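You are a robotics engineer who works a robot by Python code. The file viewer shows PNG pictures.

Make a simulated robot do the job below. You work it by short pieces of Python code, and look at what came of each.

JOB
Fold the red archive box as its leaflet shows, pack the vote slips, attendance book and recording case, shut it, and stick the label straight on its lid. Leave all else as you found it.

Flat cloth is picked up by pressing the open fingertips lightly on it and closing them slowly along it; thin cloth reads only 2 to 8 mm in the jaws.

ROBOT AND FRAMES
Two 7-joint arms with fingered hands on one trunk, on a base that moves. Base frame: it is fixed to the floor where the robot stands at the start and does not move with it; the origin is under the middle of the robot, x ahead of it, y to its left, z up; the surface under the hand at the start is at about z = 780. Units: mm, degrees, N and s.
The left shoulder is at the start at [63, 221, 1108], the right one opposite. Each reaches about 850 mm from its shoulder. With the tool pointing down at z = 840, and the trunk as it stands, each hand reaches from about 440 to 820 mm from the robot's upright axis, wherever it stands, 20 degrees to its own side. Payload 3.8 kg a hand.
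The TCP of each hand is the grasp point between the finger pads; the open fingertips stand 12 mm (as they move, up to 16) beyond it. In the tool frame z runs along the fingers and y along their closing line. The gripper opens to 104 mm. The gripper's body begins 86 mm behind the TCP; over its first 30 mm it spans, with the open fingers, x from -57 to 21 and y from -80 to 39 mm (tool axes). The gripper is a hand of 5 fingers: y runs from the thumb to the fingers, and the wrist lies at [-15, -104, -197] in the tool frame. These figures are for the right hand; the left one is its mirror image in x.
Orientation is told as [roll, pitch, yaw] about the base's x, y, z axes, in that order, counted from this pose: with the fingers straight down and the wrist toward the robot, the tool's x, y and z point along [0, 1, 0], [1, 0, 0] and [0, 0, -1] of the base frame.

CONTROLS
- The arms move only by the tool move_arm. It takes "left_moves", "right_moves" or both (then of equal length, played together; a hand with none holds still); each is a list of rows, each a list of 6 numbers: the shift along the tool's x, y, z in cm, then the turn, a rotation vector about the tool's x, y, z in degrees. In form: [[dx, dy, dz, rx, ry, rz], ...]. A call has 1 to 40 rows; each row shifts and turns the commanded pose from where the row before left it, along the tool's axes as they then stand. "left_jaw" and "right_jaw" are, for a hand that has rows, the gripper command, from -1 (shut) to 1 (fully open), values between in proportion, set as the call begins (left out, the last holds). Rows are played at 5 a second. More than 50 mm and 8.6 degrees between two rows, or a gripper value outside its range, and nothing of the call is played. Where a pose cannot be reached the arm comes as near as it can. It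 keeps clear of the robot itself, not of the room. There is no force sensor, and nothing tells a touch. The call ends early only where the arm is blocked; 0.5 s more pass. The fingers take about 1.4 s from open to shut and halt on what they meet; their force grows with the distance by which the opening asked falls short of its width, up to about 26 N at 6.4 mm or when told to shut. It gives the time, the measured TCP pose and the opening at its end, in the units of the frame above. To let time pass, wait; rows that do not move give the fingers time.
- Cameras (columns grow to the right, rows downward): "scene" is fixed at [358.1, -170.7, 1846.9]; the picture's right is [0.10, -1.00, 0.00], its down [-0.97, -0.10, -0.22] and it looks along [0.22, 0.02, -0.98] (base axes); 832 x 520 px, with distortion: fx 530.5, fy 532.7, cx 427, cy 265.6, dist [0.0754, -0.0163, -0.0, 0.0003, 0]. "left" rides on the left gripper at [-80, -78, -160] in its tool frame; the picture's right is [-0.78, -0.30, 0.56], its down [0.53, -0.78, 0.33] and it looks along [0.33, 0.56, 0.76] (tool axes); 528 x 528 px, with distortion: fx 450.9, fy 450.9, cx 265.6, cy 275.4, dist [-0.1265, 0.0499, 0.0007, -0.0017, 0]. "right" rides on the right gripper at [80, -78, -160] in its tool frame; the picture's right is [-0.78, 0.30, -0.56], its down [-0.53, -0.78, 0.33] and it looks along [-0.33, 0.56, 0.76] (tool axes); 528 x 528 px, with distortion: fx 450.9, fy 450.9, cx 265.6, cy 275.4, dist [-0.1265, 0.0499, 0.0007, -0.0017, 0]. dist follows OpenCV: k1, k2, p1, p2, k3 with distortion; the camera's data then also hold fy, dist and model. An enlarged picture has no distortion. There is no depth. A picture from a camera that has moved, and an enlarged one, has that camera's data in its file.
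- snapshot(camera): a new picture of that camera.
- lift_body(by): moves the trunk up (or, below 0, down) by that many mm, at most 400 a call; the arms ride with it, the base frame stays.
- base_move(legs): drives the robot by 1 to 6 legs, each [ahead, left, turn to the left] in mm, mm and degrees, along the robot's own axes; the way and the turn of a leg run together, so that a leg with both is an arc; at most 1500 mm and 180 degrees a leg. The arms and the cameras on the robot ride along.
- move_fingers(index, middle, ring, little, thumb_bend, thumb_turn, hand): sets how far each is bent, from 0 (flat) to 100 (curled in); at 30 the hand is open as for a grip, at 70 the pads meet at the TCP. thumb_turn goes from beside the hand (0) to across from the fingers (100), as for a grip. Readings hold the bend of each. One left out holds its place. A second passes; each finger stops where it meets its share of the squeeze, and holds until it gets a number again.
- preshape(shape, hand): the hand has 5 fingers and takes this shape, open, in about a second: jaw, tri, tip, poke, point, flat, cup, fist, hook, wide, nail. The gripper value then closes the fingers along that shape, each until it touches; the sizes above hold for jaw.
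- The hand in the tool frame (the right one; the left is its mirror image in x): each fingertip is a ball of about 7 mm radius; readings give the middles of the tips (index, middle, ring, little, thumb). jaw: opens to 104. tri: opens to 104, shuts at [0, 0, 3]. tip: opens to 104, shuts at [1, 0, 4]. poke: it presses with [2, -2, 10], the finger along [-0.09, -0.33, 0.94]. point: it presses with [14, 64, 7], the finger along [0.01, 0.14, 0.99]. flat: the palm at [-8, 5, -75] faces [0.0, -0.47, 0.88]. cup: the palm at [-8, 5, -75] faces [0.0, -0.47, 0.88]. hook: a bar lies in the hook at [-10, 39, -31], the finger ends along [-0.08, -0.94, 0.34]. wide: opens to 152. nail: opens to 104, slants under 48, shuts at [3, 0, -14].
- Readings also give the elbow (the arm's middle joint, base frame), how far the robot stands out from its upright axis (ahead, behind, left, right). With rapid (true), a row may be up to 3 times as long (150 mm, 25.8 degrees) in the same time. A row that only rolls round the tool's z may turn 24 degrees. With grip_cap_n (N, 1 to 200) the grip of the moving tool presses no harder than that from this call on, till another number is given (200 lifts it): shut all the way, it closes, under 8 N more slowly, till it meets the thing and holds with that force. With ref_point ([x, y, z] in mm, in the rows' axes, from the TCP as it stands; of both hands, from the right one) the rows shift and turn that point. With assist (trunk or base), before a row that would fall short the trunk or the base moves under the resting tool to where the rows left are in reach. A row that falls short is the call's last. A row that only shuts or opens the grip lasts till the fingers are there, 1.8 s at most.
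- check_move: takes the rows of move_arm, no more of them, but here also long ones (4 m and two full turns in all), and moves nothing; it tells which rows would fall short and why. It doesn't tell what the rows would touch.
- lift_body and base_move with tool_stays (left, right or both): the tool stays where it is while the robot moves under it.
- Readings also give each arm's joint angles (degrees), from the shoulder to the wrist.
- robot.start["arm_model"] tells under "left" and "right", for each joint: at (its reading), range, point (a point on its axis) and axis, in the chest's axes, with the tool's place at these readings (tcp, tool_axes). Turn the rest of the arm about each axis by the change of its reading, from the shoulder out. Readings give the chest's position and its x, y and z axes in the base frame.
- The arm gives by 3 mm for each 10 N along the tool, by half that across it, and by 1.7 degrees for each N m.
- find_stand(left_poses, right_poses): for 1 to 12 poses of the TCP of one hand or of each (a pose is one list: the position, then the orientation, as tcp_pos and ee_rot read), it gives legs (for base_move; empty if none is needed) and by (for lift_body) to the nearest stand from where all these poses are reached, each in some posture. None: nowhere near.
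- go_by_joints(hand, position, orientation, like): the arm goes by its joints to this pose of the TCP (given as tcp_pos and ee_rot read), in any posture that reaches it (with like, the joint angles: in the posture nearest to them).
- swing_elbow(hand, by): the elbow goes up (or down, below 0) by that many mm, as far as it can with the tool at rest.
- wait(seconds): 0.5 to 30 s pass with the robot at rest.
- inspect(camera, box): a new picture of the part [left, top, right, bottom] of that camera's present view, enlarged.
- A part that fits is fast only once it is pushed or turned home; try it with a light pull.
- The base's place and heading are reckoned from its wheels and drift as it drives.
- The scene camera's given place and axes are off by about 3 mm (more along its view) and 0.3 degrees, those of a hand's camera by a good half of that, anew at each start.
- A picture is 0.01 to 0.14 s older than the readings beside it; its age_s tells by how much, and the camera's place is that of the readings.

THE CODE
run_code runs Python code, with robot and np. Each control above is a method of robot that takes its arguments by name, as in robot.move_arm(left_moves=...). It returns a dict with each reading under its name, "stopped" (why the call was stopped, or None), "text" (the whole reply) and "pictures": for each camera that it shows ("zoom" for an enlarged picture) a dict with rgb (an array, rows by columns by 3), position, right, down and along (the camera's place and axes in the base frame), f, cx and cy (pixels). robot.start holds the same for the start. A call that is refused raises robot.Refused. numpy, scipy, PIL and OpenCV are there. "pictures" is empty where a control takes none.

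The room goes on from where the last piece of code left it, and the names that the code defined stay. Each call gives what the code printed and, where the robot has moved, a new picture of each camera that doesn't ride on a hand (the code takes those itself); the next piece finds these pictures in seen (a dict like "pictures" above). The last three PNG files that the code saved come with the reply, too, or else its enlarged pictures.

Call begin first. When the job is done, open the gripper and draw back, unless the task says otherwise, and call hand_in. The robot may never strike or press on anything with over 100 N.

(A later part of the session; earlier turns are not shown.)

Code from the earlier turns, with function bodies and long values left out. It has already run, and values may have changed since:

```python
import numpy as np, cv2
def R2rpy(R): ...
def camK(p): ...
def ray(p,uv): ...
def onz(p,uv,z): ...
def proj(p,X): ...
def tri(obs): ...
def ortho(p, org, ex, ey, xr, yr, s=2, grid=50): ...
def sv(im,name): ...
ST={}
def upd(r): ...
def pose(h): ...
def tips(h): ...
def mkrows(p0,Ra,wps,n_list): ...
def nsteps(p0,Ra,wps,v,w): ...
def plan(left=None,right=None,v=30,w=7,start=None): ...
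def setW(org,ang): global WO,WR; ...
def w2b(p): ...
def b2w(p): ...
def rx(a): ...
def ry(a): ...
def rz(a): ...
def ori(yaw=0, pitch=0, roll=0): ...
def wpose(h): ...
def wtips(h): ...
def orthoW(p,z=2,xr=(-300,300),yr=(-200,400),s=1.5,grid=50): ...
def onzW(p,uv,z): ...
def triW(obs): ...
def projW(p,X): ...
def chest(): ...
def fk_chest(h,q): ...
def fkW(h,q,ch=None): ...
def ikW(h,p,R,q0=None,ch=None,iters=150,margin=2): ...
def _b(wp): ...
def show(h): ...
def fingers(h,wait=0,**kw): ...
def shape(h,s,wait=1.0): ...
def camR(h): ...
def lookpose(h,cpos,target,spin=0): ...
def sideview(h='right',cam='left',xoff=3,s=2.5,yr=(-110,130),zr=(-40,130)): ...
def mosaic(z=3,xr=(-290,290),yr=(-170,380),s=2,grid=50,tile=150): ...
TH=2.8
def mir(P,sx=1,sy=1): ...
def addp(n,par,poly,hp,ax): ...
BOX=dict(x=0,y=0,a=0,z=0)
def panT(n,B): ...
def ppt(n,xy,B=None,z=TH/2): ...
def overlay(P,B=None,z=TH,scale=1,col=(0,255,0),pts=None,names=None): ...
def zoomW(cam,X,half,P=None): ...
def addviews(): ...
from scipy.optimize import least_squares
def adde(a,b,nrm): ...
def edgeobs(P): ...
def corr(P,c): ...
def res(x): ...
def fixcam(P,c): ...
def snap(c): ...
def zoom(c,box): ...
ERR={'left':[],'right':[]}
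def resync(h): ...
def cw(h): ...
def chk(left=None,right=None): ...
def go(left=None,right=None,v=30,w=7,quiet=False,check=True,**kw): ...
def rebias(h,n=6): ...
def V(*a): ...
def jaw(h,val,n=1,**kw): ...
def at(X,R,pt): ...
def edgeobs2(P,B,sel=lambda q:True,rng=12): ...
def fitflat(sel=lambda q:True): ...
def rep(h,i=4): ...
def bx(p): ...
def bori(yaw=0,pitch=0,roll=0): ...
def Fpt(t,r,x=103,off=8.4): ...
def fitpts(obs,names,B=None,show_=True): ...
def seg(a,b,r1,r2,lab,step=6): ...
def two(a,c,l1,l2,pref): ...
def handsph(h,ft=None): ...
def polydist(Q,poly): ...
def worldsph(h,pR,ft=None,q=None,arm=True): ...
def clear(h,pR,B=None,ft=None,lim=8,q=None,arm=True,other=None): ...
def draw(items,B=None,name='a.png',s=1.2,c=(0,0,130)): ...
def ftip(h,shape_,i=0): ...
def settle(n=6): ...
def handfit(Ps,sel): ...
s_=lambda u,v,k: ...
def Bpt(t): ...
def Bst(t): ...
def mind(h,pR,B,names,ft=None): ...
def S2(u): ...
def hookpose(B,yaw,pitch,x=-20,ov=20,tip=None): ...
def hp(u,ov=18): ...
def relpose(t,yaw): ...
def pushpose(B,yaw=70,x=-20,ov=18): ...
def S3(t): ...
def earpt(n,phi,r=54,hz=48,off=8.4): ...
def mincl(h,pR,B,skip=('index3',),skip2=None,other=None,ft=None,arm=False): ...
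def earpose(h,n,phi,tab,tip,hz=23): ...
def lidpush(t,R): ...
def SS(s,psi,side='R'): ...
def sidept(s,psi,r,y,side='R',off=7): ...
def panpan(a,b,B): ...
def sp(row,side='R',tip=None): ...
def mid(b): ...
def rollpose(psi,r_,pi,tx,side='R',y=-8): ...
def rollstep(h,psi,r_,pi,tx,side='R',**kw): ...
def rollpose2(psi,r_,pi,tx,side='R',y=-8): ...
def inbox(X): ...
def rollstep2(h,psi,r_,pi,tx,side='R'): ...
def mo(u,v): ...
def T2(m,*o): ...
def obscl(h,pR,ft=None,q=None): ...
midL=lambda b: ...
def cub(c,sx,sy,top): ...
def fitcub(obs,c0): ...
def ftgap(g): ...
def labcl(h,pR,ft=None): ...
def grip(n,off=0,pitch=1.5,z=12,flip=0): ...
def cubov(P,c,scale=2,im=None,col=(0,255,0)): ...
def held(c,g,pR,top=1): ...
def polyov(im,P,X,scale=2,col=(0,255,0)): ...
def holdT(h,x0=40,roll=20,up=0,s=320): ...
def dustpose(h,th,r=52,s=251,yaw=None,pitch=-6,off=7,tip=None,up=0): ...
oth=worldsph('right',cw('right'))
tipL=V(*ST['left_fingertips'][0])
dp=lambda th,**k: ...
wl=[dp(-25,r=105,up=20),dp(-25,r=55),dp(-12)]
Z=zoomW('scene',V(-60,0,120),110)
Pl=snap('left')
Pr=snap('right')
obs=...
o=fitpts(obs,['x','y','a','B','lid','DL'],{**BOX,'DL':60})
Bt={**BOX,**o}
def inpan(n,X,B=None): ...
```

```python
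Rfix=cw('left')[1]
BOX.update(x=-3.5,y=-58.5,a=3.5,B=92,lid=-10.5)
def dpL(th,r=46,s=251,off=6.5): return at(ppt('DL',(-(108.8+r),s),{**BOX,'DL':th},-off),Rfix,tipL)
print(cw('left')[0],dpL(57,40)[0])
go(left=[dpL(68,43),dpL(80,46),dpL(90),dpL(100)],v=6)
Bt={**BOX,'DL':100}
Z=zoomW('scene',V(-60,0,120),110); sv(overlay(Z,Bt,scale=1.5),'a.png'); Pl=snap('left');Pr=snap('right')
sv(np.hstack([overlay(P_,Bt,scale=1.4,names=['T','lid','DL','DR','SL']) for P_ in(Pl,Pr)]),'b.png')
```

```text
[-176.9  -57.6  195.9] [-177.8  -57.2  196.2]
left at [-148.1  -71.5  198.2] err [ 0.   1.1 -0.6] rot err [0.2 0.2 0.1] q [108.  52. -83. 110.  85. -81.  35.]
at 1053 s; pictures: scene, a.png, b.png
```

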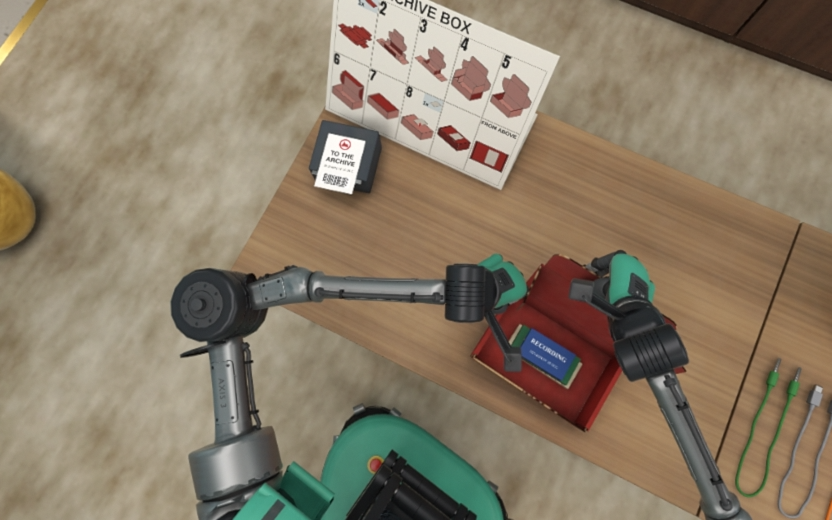

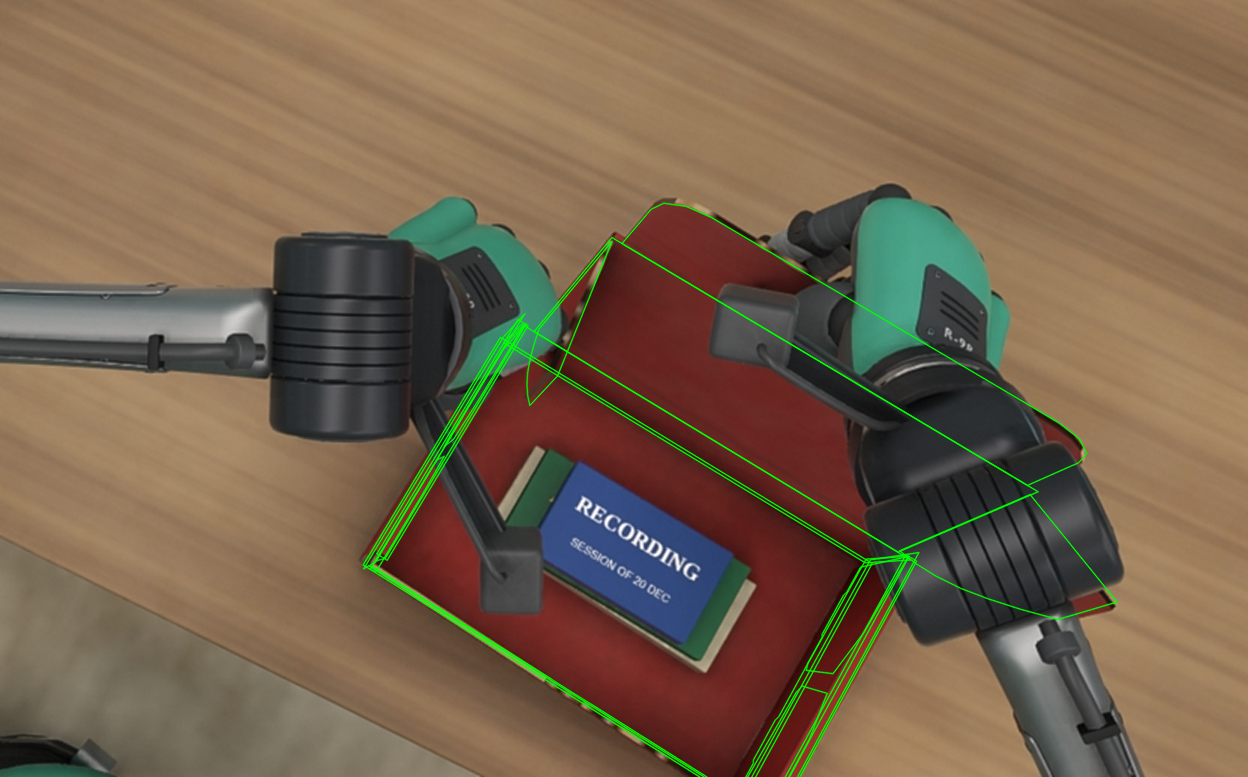

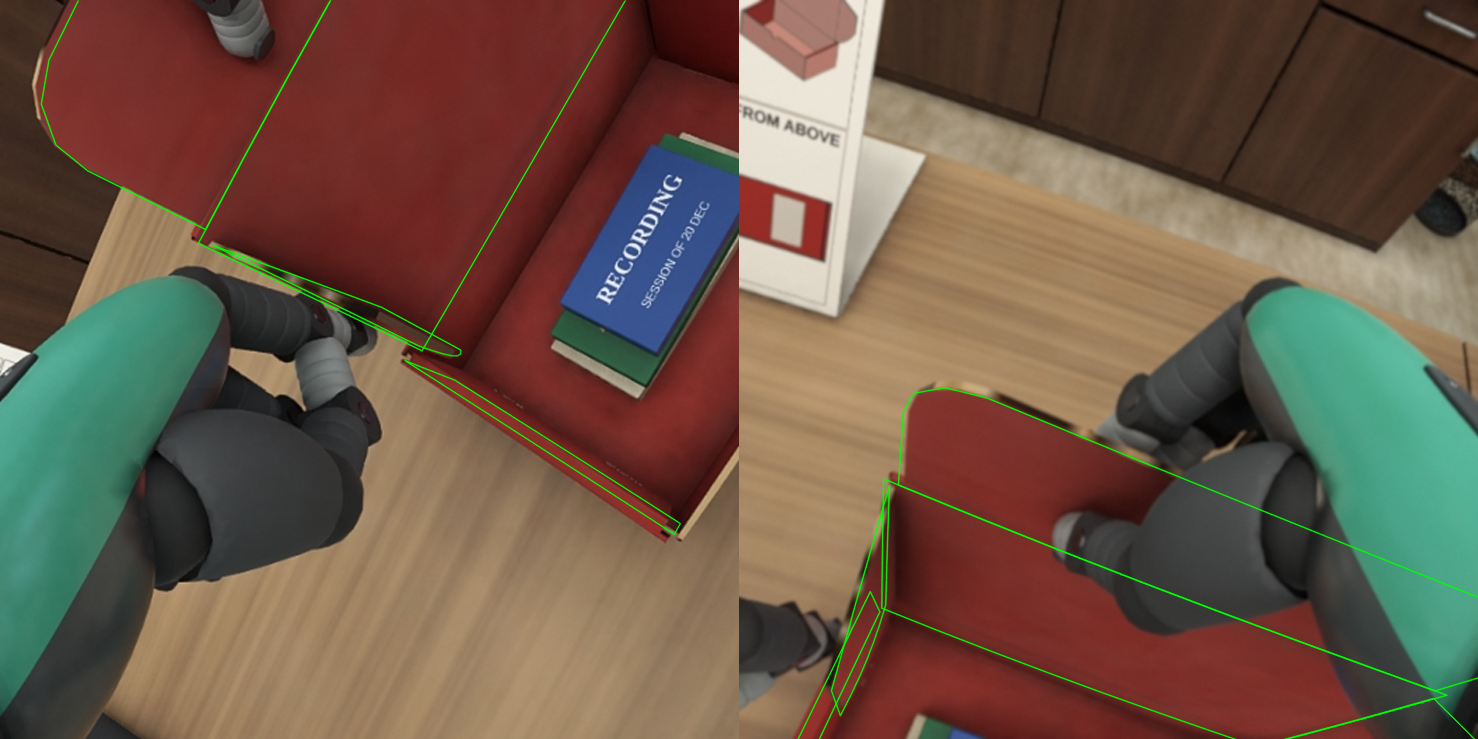

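```python
print(clear('left',dpL(127,44),{**BOX,'DL':125},lim=14,other=worldsph('right',cw('right'))))
go(left=[dpL(110,45),dpL(119,44),dpL(127,44)],v=5)
Pl0=snap('left');Pr0=snap('right')
go(left=[dpL(110,45),dpL(90,48),dpL(70,52),dpL(60,70)],v=8)
Pl=snap('left');Pr=snap('right')
sv(np.vstack([np.hstack([overlay(P_,{**BOX,'DL':124},scale=1.2,names=['T','lid','DL']) for P_ in(Pl0,Pr0)]),np.hstack([overlay(P_,{**BOX,'DL':90},scale=1.2,names=['T','lid','DL']) for P_ in(Pl,Pr)])]),'b.png')
Z=zoomW('scene',V(-60,0,120),110); sv(overlay(Z,{**BOX,'DL':90},scale=1.5),'a.png')
```

```text
DL/index3:-2 DL/index2:1  q[108, 48, -83, 107, 85, -81, 36]
left at [-127.7  -65.   197.9] err [ 0.9 -0.3  0.1] rot err [ 0.1  0.3 -0.2] q [108.  48. -83. 107.  84. -82.  36.]
left at [-190.5  -84.8  199.6] err [-0.9  0.2 -0.7] rot err [ 0.3  0.2 -0.3] q [106.  60. -82. 113.  86. -81.  30.]
at 1058 s; pictures: scene, b.png, a.png
```

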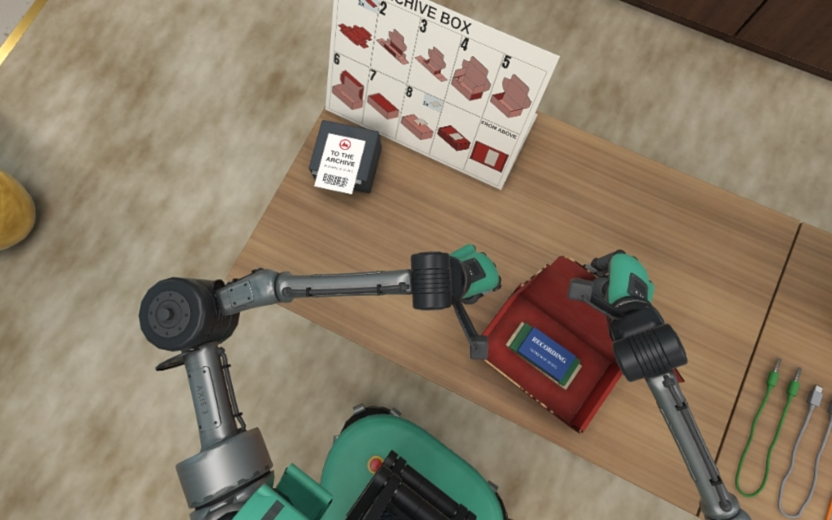

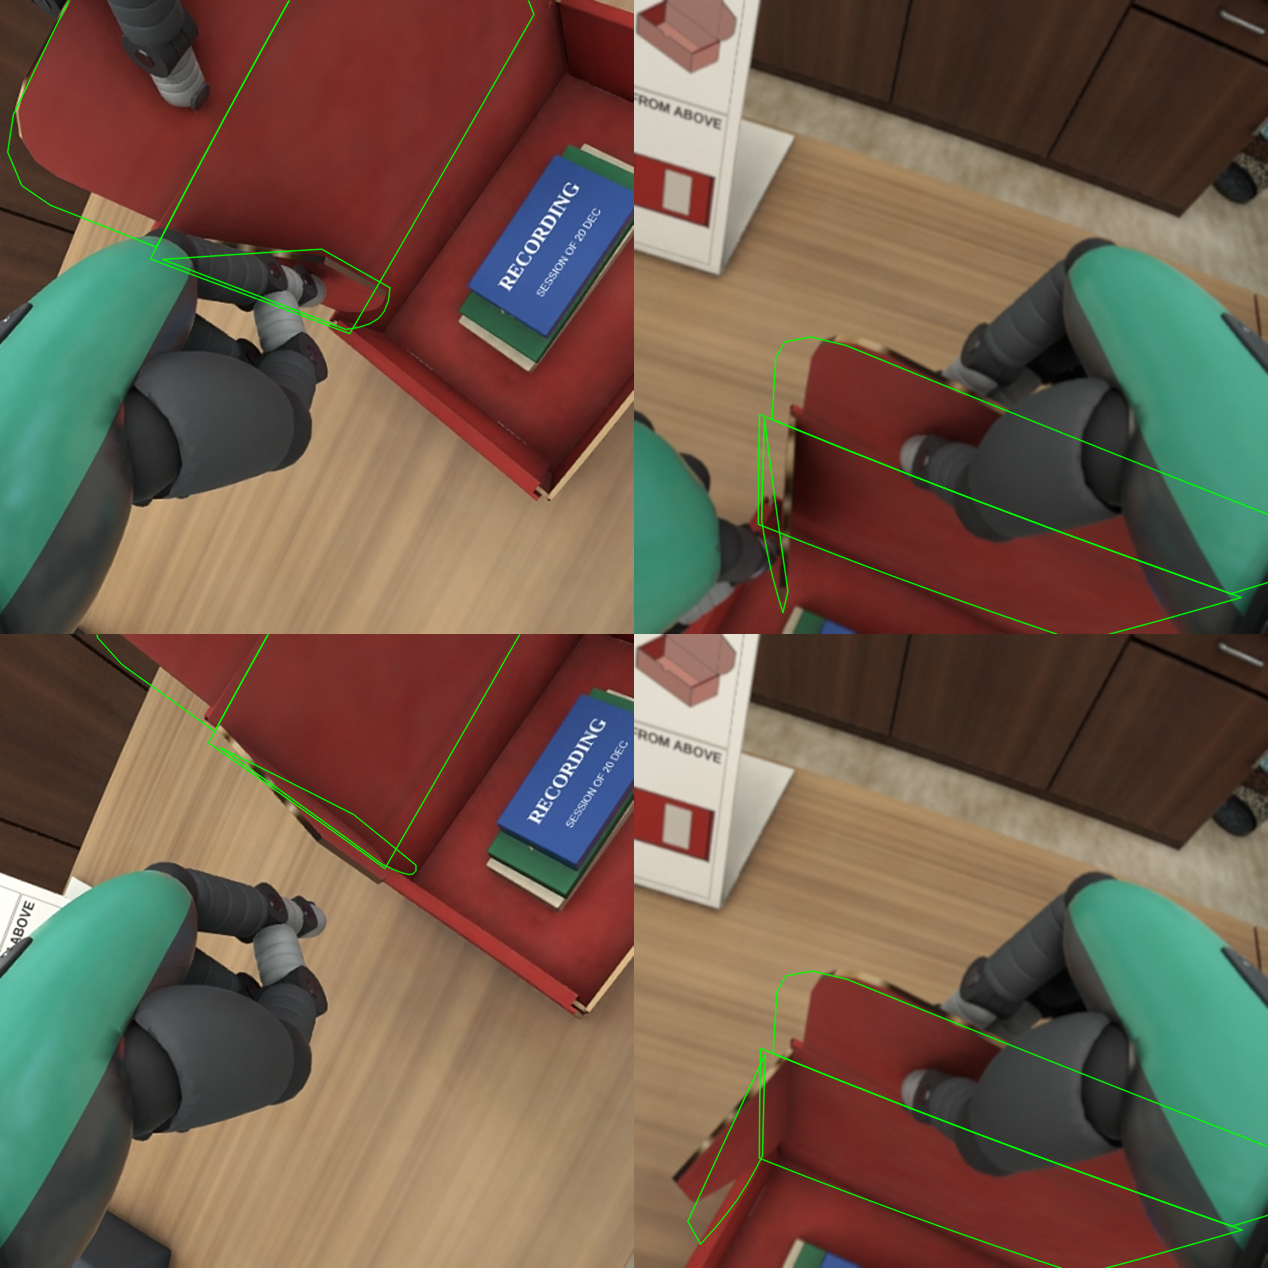

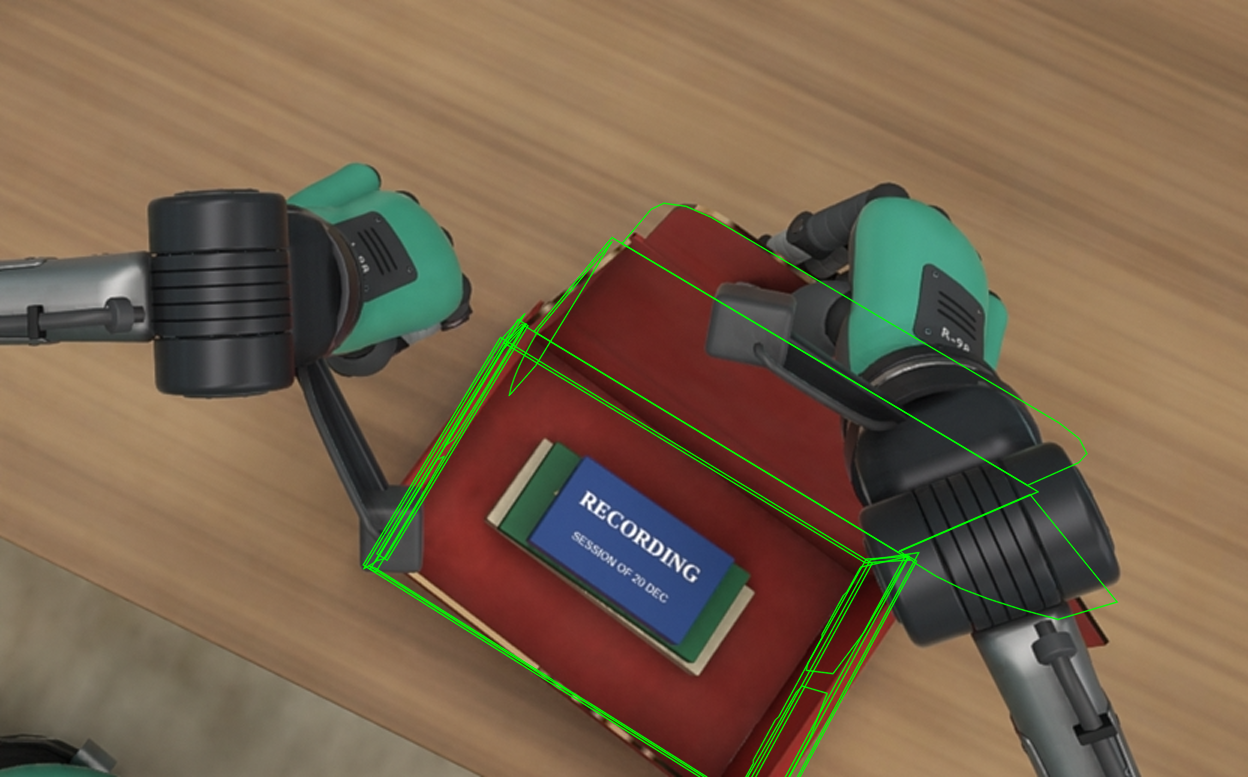

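```python
obs=[(Z,s_(632,236,1.5),'lid',(-108.8,296.3),TH/2),(Z,s_(1108,641,1.5),'DR',(172,267),TH/2),(Z,s_(540,667,1.5),'F',(-11,-148.3),TH/2),
(Pl,s_(207,716-634,1.2),'lid',(-108.8,296.3),TH/2),(Pl,s_(583,1012-634,1.2),'F',(-116.3,-148.3),TH/2),(Pl,s_(381,881-634,1.2),'DL',(-172,213.5),TH/2),(Pr,s_(793-634,1041-634,1.2),'lid',(-108.8,296.3),TH/2),(Pr,s_(675-634,1180-634,1.2),'DL',(-172,267),TH/2)]
Sc=snap('scene'); obs.append((Sc,(581,432),'F',(116.3,-148.3),TH/2))
def fitt(obs,B0):
    names=['x','y','a','ty','lid','DL']
    def mk(x):
        b={**B0,**dict(zip(names,x))}; b['z']=120.7*abs(np.sin(np.radians(b['ty']))); return b
    f=lambda x: np.concatenate([(projW(P,ppt(n,xy,mk(x),z))[0]-np.array(uv))/P['f']*np.linalg.norm(b2w(P['position'])-ppt(n,xy,mk(x),z)) for P,uv,n,xy,z in obs])
    s=least_squares(f,[B0.get(n,0) for n in names]); print(dict(zip(names,np.round(s.x,1))),s.fun); return mk(s.x)
Bt=fitt(obs,{**BOX,'B':90,'ty':3,'DL':75})
sv(overlay(Z,Bt,scale=1.5),'a.png')
sv(np.hstack([overlay(P_,Bt,scale=1.4,names=['T','lid','DL','DR','SL']) for P_ in(Pl,Pr)]),'b.png')
```

```text
{'x': np.float64(-3.9), 'y': np.float64(-56.3), 'a': np.float64(-1.9), 'ty': np.float64(0.0), 'lid': np.float64(-5.0), 'DL': np.float64(77.5)} [ 1.7 -1.2  1.8  0.6  0.1 -0.1 -0.5  1.1 -0.3 -2.  -0.  -0.7 -2.  -0.5 -1.6  1.2 -1.4  0.8]
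at 1058 s; pictures: a.png, b.png
```

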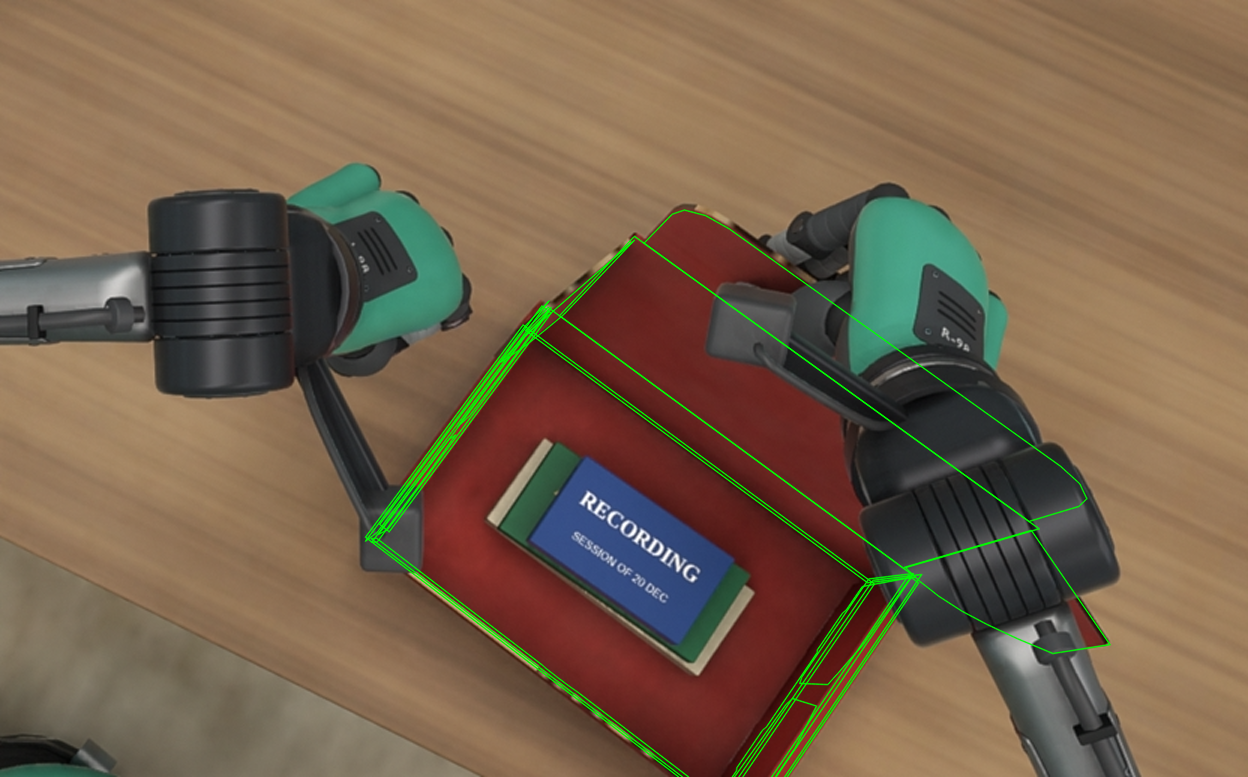

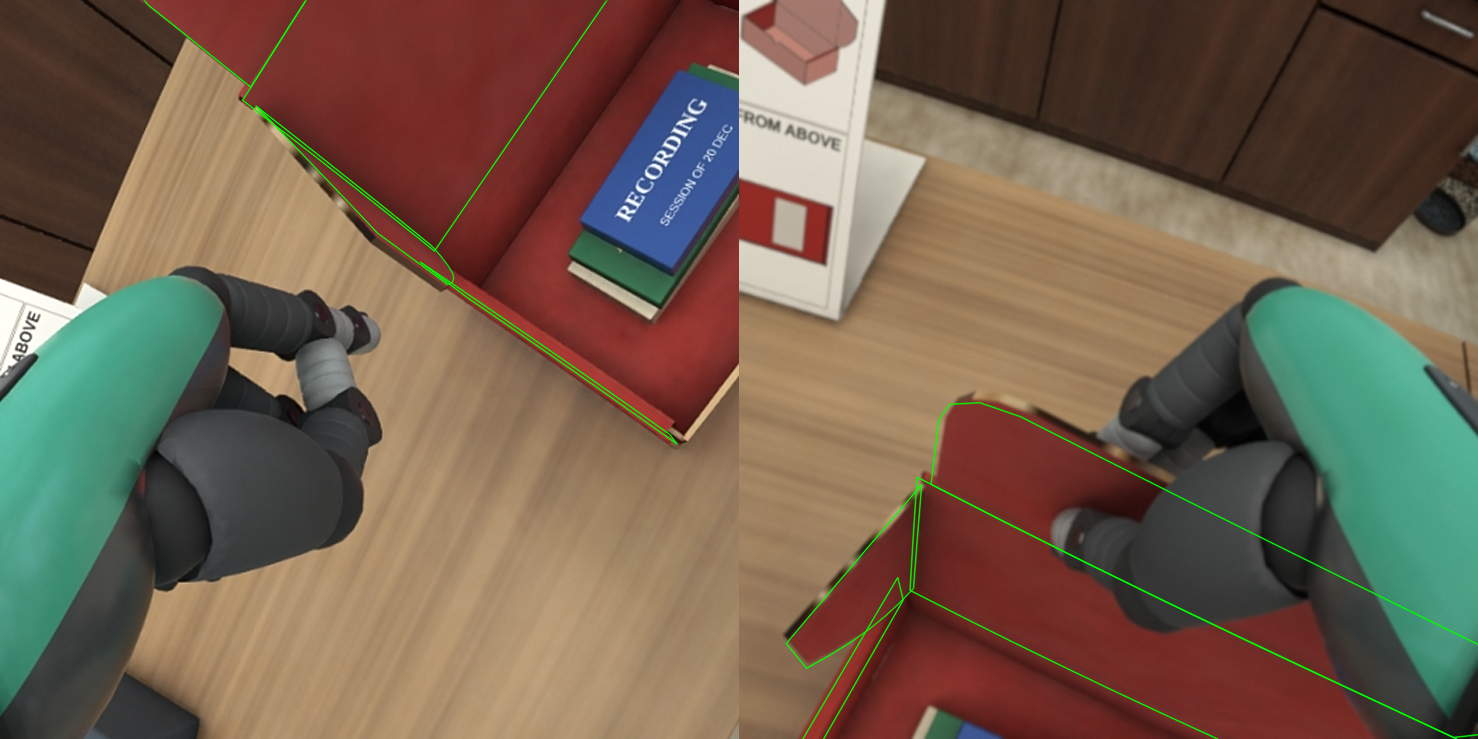

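```python
BOX.update(x=-3.9,y=-56.3,a=-1.9,B=90,lid=-5,DL=77)
p,R=cw('left'); go(left=(p+V(-70,-30,0),R),v=25)
jaw('right',-0.2,n=2)
p,R=cw('right')
wr=[(p+V(12,0,75),R),(bx((40,-50,300)),bori(45,0,-5)),(bx((15,-30,170)),bori(80,0)),(bx((10,-10,75)),bori(80,0))]
for w_ in wr: print(clear('right',w_,ft=ftgap(40),lim=20,other=worldsph('left',cw('left'))))
go(right=wr,v=25)
Z=zoomW('scene',V(-40,-10,100),120); Pl=snap('left');Pr=snap('right')
sv(overlay(Z,scale=1.5),'a.png'); sv(np.hstack([overlay(P_,scale=1.4,names=['T','lid','DL','DR','SL','F']) for P_ in(Pl,Pr)]),'b.png')
```

```text
left at [-259.4 -114.1  198. ] err [ 0.1  0.9 -2.3] rot err [ 0.4  0.1 -0.5] q [105.  74. -79. 118.  89. -81.  21.]
  q[111, 21, -73, 78, 76, -77, 62]
  q[107, 46, -68, 112, 92, -77, 28]
  q[93, 41, -74, 103, 97, -66, -18]
  q[86, 39, -81, 98, 93, -57, -25]
right at [  4.8 -68.2  74.8] err [-1.  -1.6 -0.2] rot err [0.  0.  0.1] q [ 82.  38. -75.  98.  90. -60. -24.]
at 1065 s; pictures: scene, a.png, b.png
```

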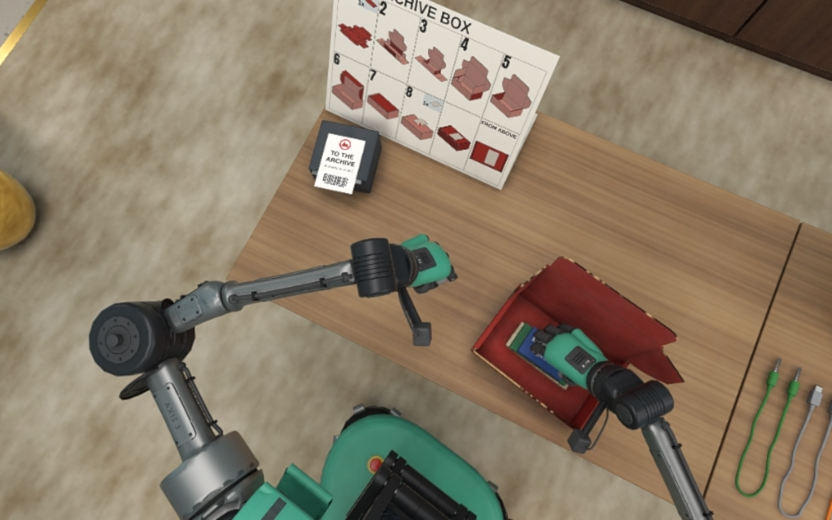

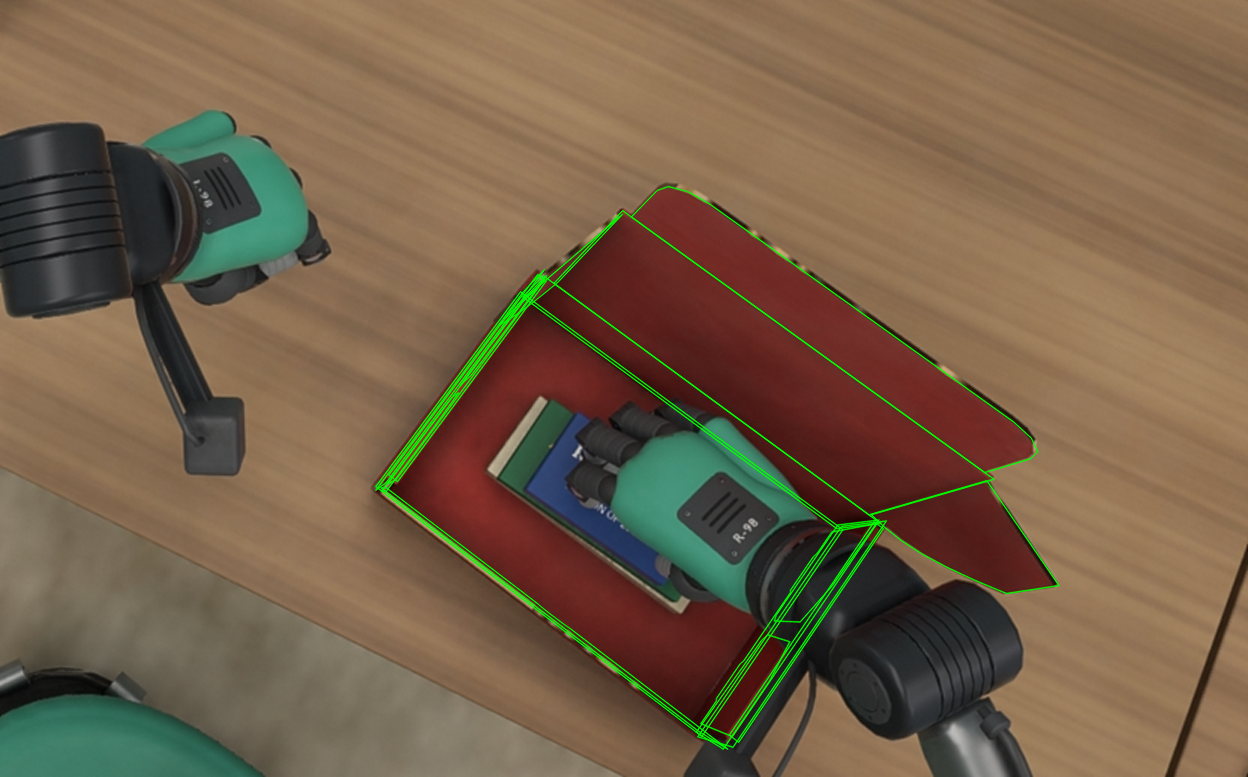

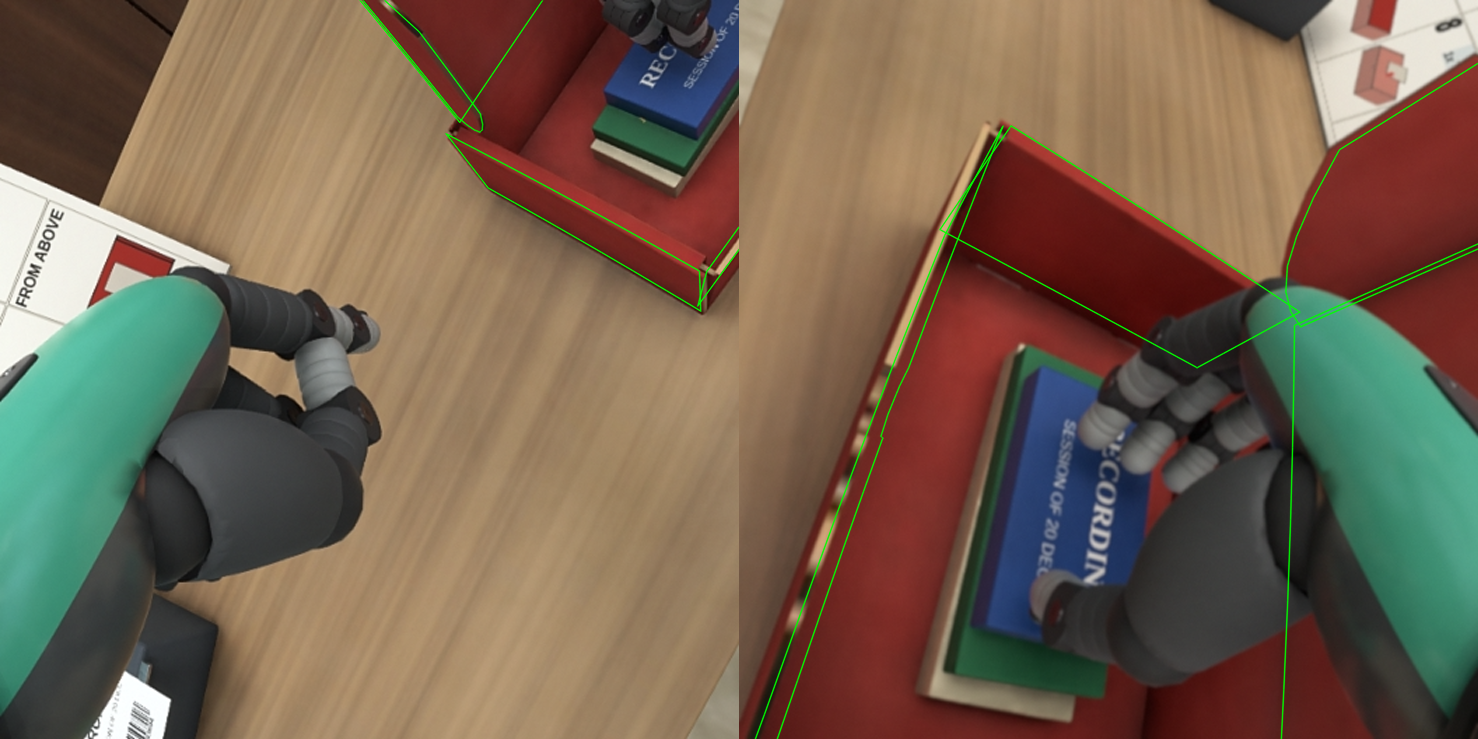

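```python
for z_ in (58,55,52,49.5):
    go(right=(bx((6,-6,z_)),bori(84,0)),v=6,quiet=True,check=False); print(z_,ERR['right'][-1][:3])
shape('left','jaw'); jaw('left',-0.27,n=3); print(ST['left_finger_gap'],ST['left_fingertips'])
def fork(h,th,s=243,yw=18,off=7,gapy=51,lean=None):
    sx=1 if h=='right' else -1; n='D'+('R' if sx>0 else 'L')
    Rl_,t=panT('lid',BOX)
    # lid frame: x across, y along lid, z inward normal
    dz=gapy-8.4
    r=(dz+(off+1.4)*np.cos(np.radians(th)))/np.sin(np.radians(th))
    X=ppt(n,(sx*(108.8+r),s),{**BOX,n:th},-off)
    c_,s2=np.cos(np.radians(yw)),np.sin(np.radians(yw))
    z=Rl_@V(-sx*c_,0,s2); y=Rl_@V(-sx*s2,0,-c_); R=np.c_[np.cross(y,z),y,z]
    return at(X,R,V(*ST[h+'_fingertips'][4])),r
oth=worldsph('right',cw('right'))
for th in (55,70,90,105,118,128):
    pR,r=fork('left',th); T=pR[0]+np.array(ST['left_fingertips'])@pR[1].T
    print(th,round(r),np.round(pR[0]),np.round(inpan('lid',T[:2])).tolist(),clear('left',pR,{**BOX,'DL':max(th,77)},lim=10,other=oth),labcl('left',pR)['leaf'])
```

```text
58 [-2.1 -1.7 -0.7]
55 [-2.4 -1.6  1.9]
right at [  0.4 -62.9  57.6] err [-1.5 -0.4  5.6] rot err [ 0.1 -0.1 -0.2] q [ 80.  36. -75.  94.  91. -61. -31.]
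52 [-1.5 -0.4  5.6]
right at [  0.2 -62.9  57.4] err [-1.7 -0.4  7.9] rot err [ 0.1 -0.1 -0.1] q [ 80.  36. -75.  94.  91. -61. -31.]
49.5 [-1.7 -0.4  7.9]
36.1 [[-6.0, 25.4, 3.3], [10.8, 26.0, 4.3], [26.6, 26.9, -0.5], [42.2, 29.5, -11.8], [0.0, -26.8, 3.0]]
55 58 [-145.   16.  170.] [[-132.0, 249.0, -6.0], [-131.0, 232.0, -6.0]]   q[65, 49, -61, 70, 162, -56, -4] (106, 'palm')
70 48 [-129.   16.  170.] [[-117.0, 249.0, -6.0], [-116.0, 232.0, -6.0]] DL/index3:2 DL/middle3:2 lid/index3:2 lid/middle3:2 DL/ring3:6 DL/thumb3:6 lid/ring3:6  q[65, 48, -62, 72, 162, -54, -4] (112, 'palm')
90 43 [-113.   15.  170.] [[-101.0, 249.0, -6.0], [-100.0, 232.0, -6.0]] lid/index3:-1 lid/middle3:-1 DL/thumb3:0 lid/ring3:1 DL/index3:2 DL/ring3:2 DL/middle3:3 DL/little3:8 lid/little3:8  q[65, 47, -63, 73, 162, -52, -4] (121, 'palm')
105 42 [-102.   15.  170.] [[-90.0, 249.0, -6.0], [-89.0, 232.0, -6.0]] lid/index3:-1 lid/middle3:-1 DL/thumb3:0 lid/ring3:1 lid/little3:7 DL/little3:8 lid/index2:8 DL/index2:9 DL/index3:9  q[66, 47, -64, 74, 162, -50, -4] (127, 'palm')
118 44 [-92.  14. 170.] [[-79.0, 249.0, -6.0], [-78.0, 232.0, -6.0]] lid/index3:-1 lid/middle3:-1 DL/thumb3:0 lid/ring3:1 lid/little3:7 lid/index2:8 DL/little2:9 DL/little3:9 lid/little2:9  q[66, 46, -65, 75, 162, -49, -4] (134, 'palm')
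128 47 [-82.  14. 170.] [[-70.0, 249.0, -6.0], [-69.0, 232.0, -6.0]] lid/index3:-1 lid/middle3:-1 DL/thumb3:0 lid/ring3:1 lid/little3:7 lid/index2:8 lid/little2:9  q[66, 45, -65, 75, 162, -47, -3] (140, 'palm')
at 1073 s; pictures: scene
```

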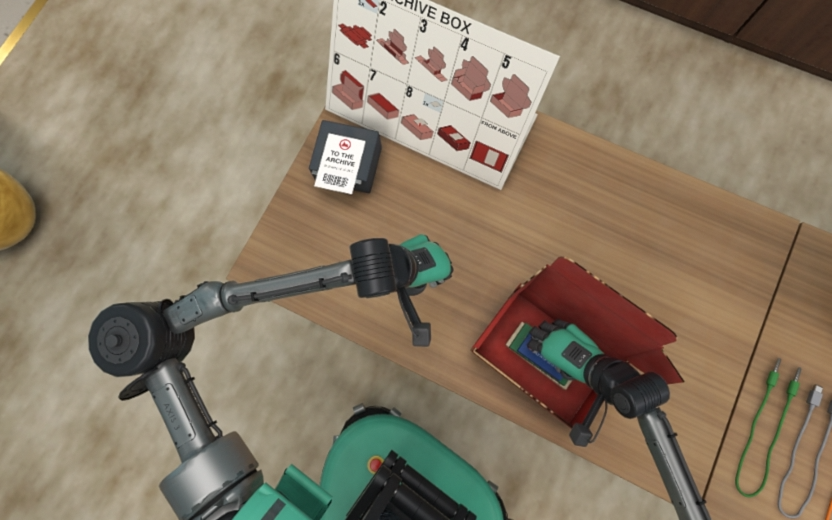

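```python
go(right=(bx((6,-6,51.5)),bori(84,0)),v=6,quiet=True,check=False)
def fork(h,th,s=243,yw=18,off=7,gapy=49.5,tilt=30,out=0):
    sx=1 if h=='right' else -1; n='D'+('R' if sx>0 else 'L')
    Rl_,t=panT('lid',BOX)
    dz=gapy-8.4
    r=(dz+(off+1.4)*np.cos(np.radians(th)))/np.sin(np.radians(th))
    X=ppt(n,(sx*(108.8+r),s),{**BOX,n:th},-off)+Rl_@V(sx*out,0,0)
    c_,s2=np.cos(np.radians(yw)),np.sin(np.radians(yw)); Rt=Rl_@rz(sx*tilt)
    z=Rt@V(-sx*c_,0,s2); y=Rt@V(-sx*s2,0,-c_); R=np.c_[np.cross(y,z),y,z]
    return at(X,R,V(*ST[h+'_fingertips'][4])),r
oth=worldsph('right',cw('right'))
for th,out in ((70,70),(70,20),(70,0),(90,0),(105,0),(128,0)):
    pR,r=fork('left',th,out=out); T=pR[0]+np.array(ST['left_fingertips'])@pR[1].T
    print(th,round(r),np.round(pR[0]),np.round(inpan('lid',T[:3])).tolist(),clear('left',pR,{**BOX,'DL':max(th,77)},lim=10,other=oth),labcl('left',pR)['leaf'])
go(left=[fork('left',70,out=75)[0],fork('left',70,out=8)[0]],v=22)
Z=zoomW('scene',V(-100,0,130),100); Pl=snap('left');Pr=snap('right')
sv(overlay(Z,scale=1.5),'a.png'); sv(np.hstack([overlay(P_,scale=1.4,names=['T','lid','DL','DR','SL','F']) for P_ in(Pl,Pr)]),'b.png'); print(inpan('lid',wtips('left')))
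```

```text
right at [ -1.1 -62.8  57.2] err [-3.  -0.3  5.7] rot err [ 0.2  0.1 -0.1] q [ 80.  36. -75.  94.  91. -60. -31.]
70 47 [-200.   19.  167.] [[-185.0, 240.0, -7.0], [-193.0, 225.0, -7.0], [-205.0, 213.0, -10.0]]   q[84, 55, -75, 71, 137, -62, 11] (89, 'middle1')
70 47 [-150.   17.  167.] [[-135.0, 240.0, -7.0], [-143.0, 225.0, -7.0], [-155.0, 213.0, -10.0]]   q[84, 53, -75, 76, 133, -56, 16] (100, 'palm')
70 47 [-130.   17.  167.] [[-115.0, 240.0, -7.0], [-123.0, 225.0, -7.0], [-135.0, 213.0, -10.0]] DL/index3:2 lid/index3:2 DL/thumb3:6 DL/middle3:8 lid/middle3:8  q[84, 52, -75, 78, 132, -54, 19] (107, 'palm')
90 41 [-114.   16.  167.] [[-100.0, 240.0, -7.0], [-107.0, 225.0, -7.0], [-119.0, 213.0, -10.0]] DL/middle3:0 DL/thumb3:0 lid/index3:0 lid/middle3:0 DL/index3:4 DL/ring3:7 lid/ring3:7 DL/index2:9 lid/index2:9  q[84, 50, -75, 79, 130, -53, 21] (114, 'palm')
105 40 [-103.   16.  167.] [[-89.0, 240.0, -7.0], [-97.0, 225.0, -7.0], [-108.0, 213.0, -10.0]] DL/thumb3:0 lid/index3:0 lid/middle3:0 DL/ring3:3 lid/ring3:3 DL/middle3:7 lid/index2:9  q[84, 50, -74, 80, 129, -52, 22] (119, 'palm')
128 46 [-84.  15. 167.] [[-70.0, 240.0, -7.0], [-78.0, 225.0, -7.0], [-89.0, 213.0, -10.0]] DL/thumb3:0 lid/index3:0 lid/middle3:0 lid/ring3:3 DL/little3:9 lid/index2:9 lid/little3:9  q[83, 48, -74, 81, 127, -50, 25] (131, 'palm')
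left at [-136.9   17.3  168.2] err [0.7 0.2 1.1] rot err [ 0.3  0.  -0.3] q [ 86.  52. -78.  77. 135. -54.  17.]
[[-121.   240.9   -7.4]
 [-130.2  226.1   -7.5]
 [-141.8  214.6  -10. ]
 [-158.2  206.1  -16. ]
 [-140.2  244.    42.4]]
at 1077 s; pictures: scene, a.png, b.png
```

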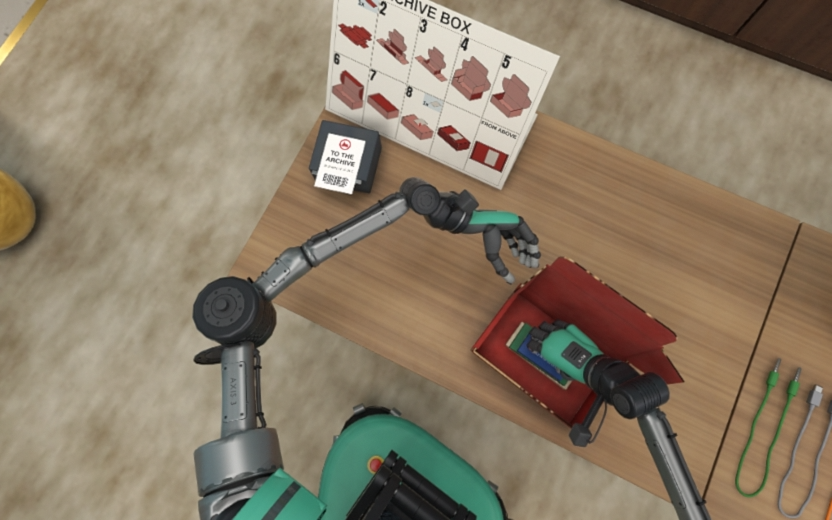

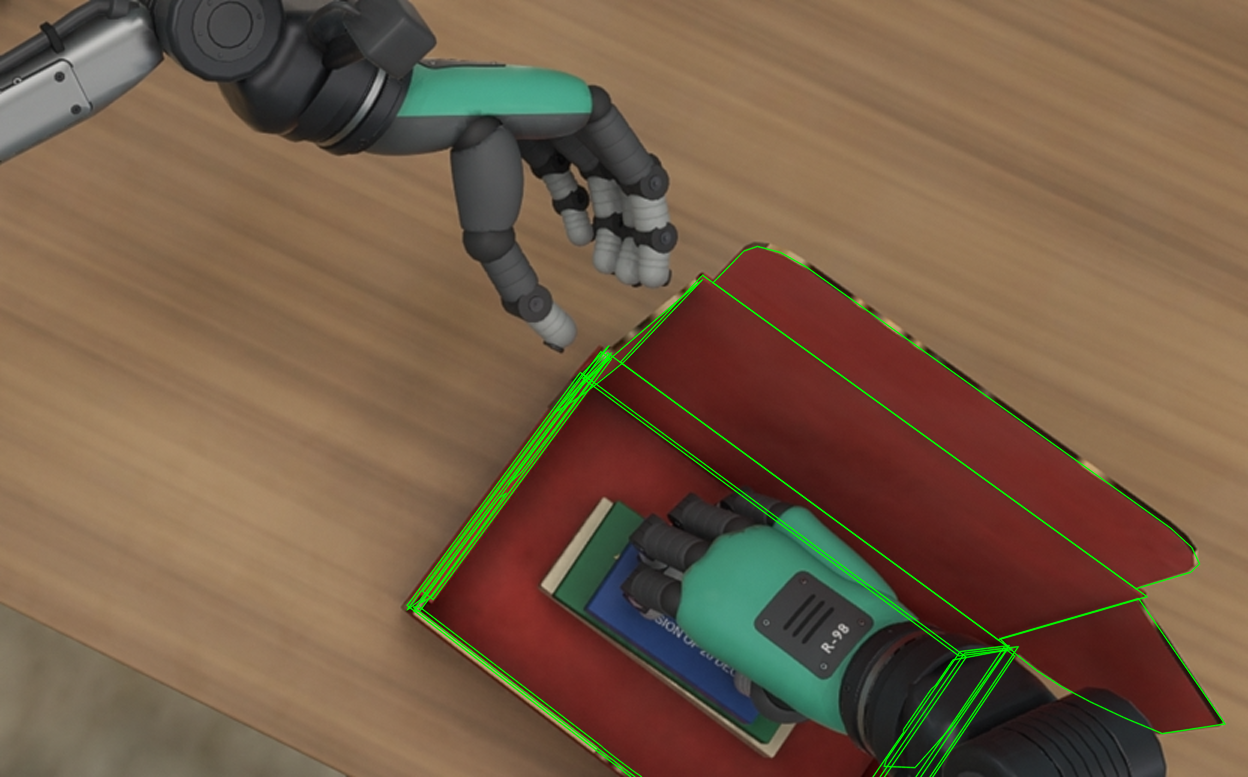

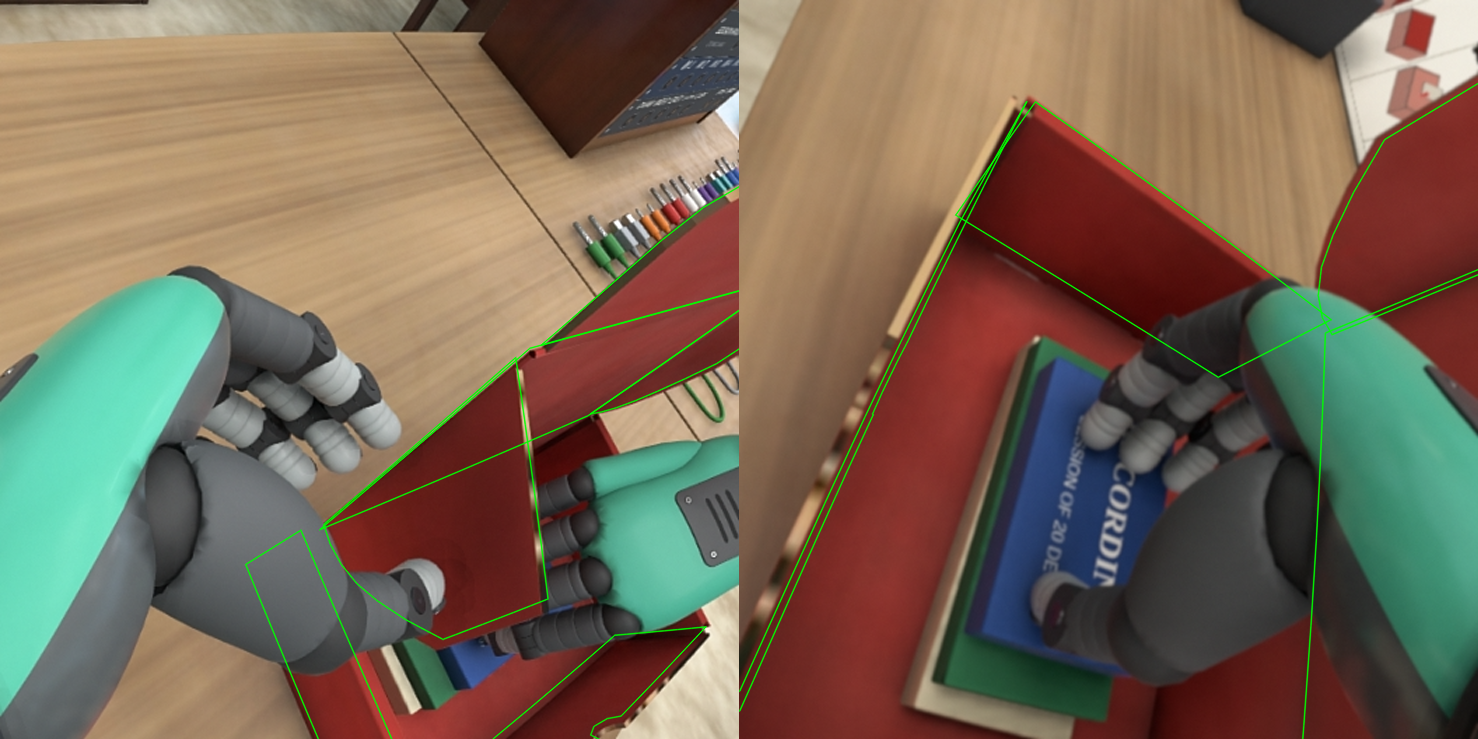

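```python
wl=[fork('left',75,gapy=46.5)[0],fork('left',90,gapy=46.5)[0],fork('left',105,gapy=48.5)[0],fork('left',118)[0],fork('left',126)[0]]
go(left=wl,v=5)
Pl0=snap('left'); Z0=zoomW('scene',V(-100,0,130),100); print(inpan('lid',wtips('left')))
go(left=[fork('left',100,gapy=47)[0],fork('left',72,gapy=46.5,out=10)[0]],v=10)
Z=zoomW('scene',V(-100,0,130),100); Pl=snap('left')
sv(np.hstack([overlay(Z0,{**BOX,'DL':126},names=['DL','lid','F']),overlay(Z,{**BOX,'DL':90},names=['DL','lid','F'])]),'a.png'); sv(np.hstack([overlay(Pl0,{**BOX,'DL':126},scale=1.4,names=['T','lid','DL']),overlay(Pl,{**BOX,'DL':90},scale=1.4,names=['T','lid','DL'])]),'b.png')
```

```text
left at [-87.5  16.7 166.6] err [-1.3  1.3 -0.5] rot err [ 0.2  0.1 -0.4] q [ 86.  48. -78.  80. 130. -49.  22.]
[[ -71.5  239.4   -8.6]
 [ -80.7  224.6   -8.7]
 [ -92.3  213.1  -11.1]
 [-108.7  204.6  -17.2]
 [ -90.8  242.4   41.9]]
left at [-136.3   20.7  164.3] err [ 0.5 -0.  -2.6] rot err [ 0.2  0.1 -0.2] q [ 86.  51. -77.  76. 134. -55.  16.]
at 1082 s; pictures: scene, a.png, b.png
```

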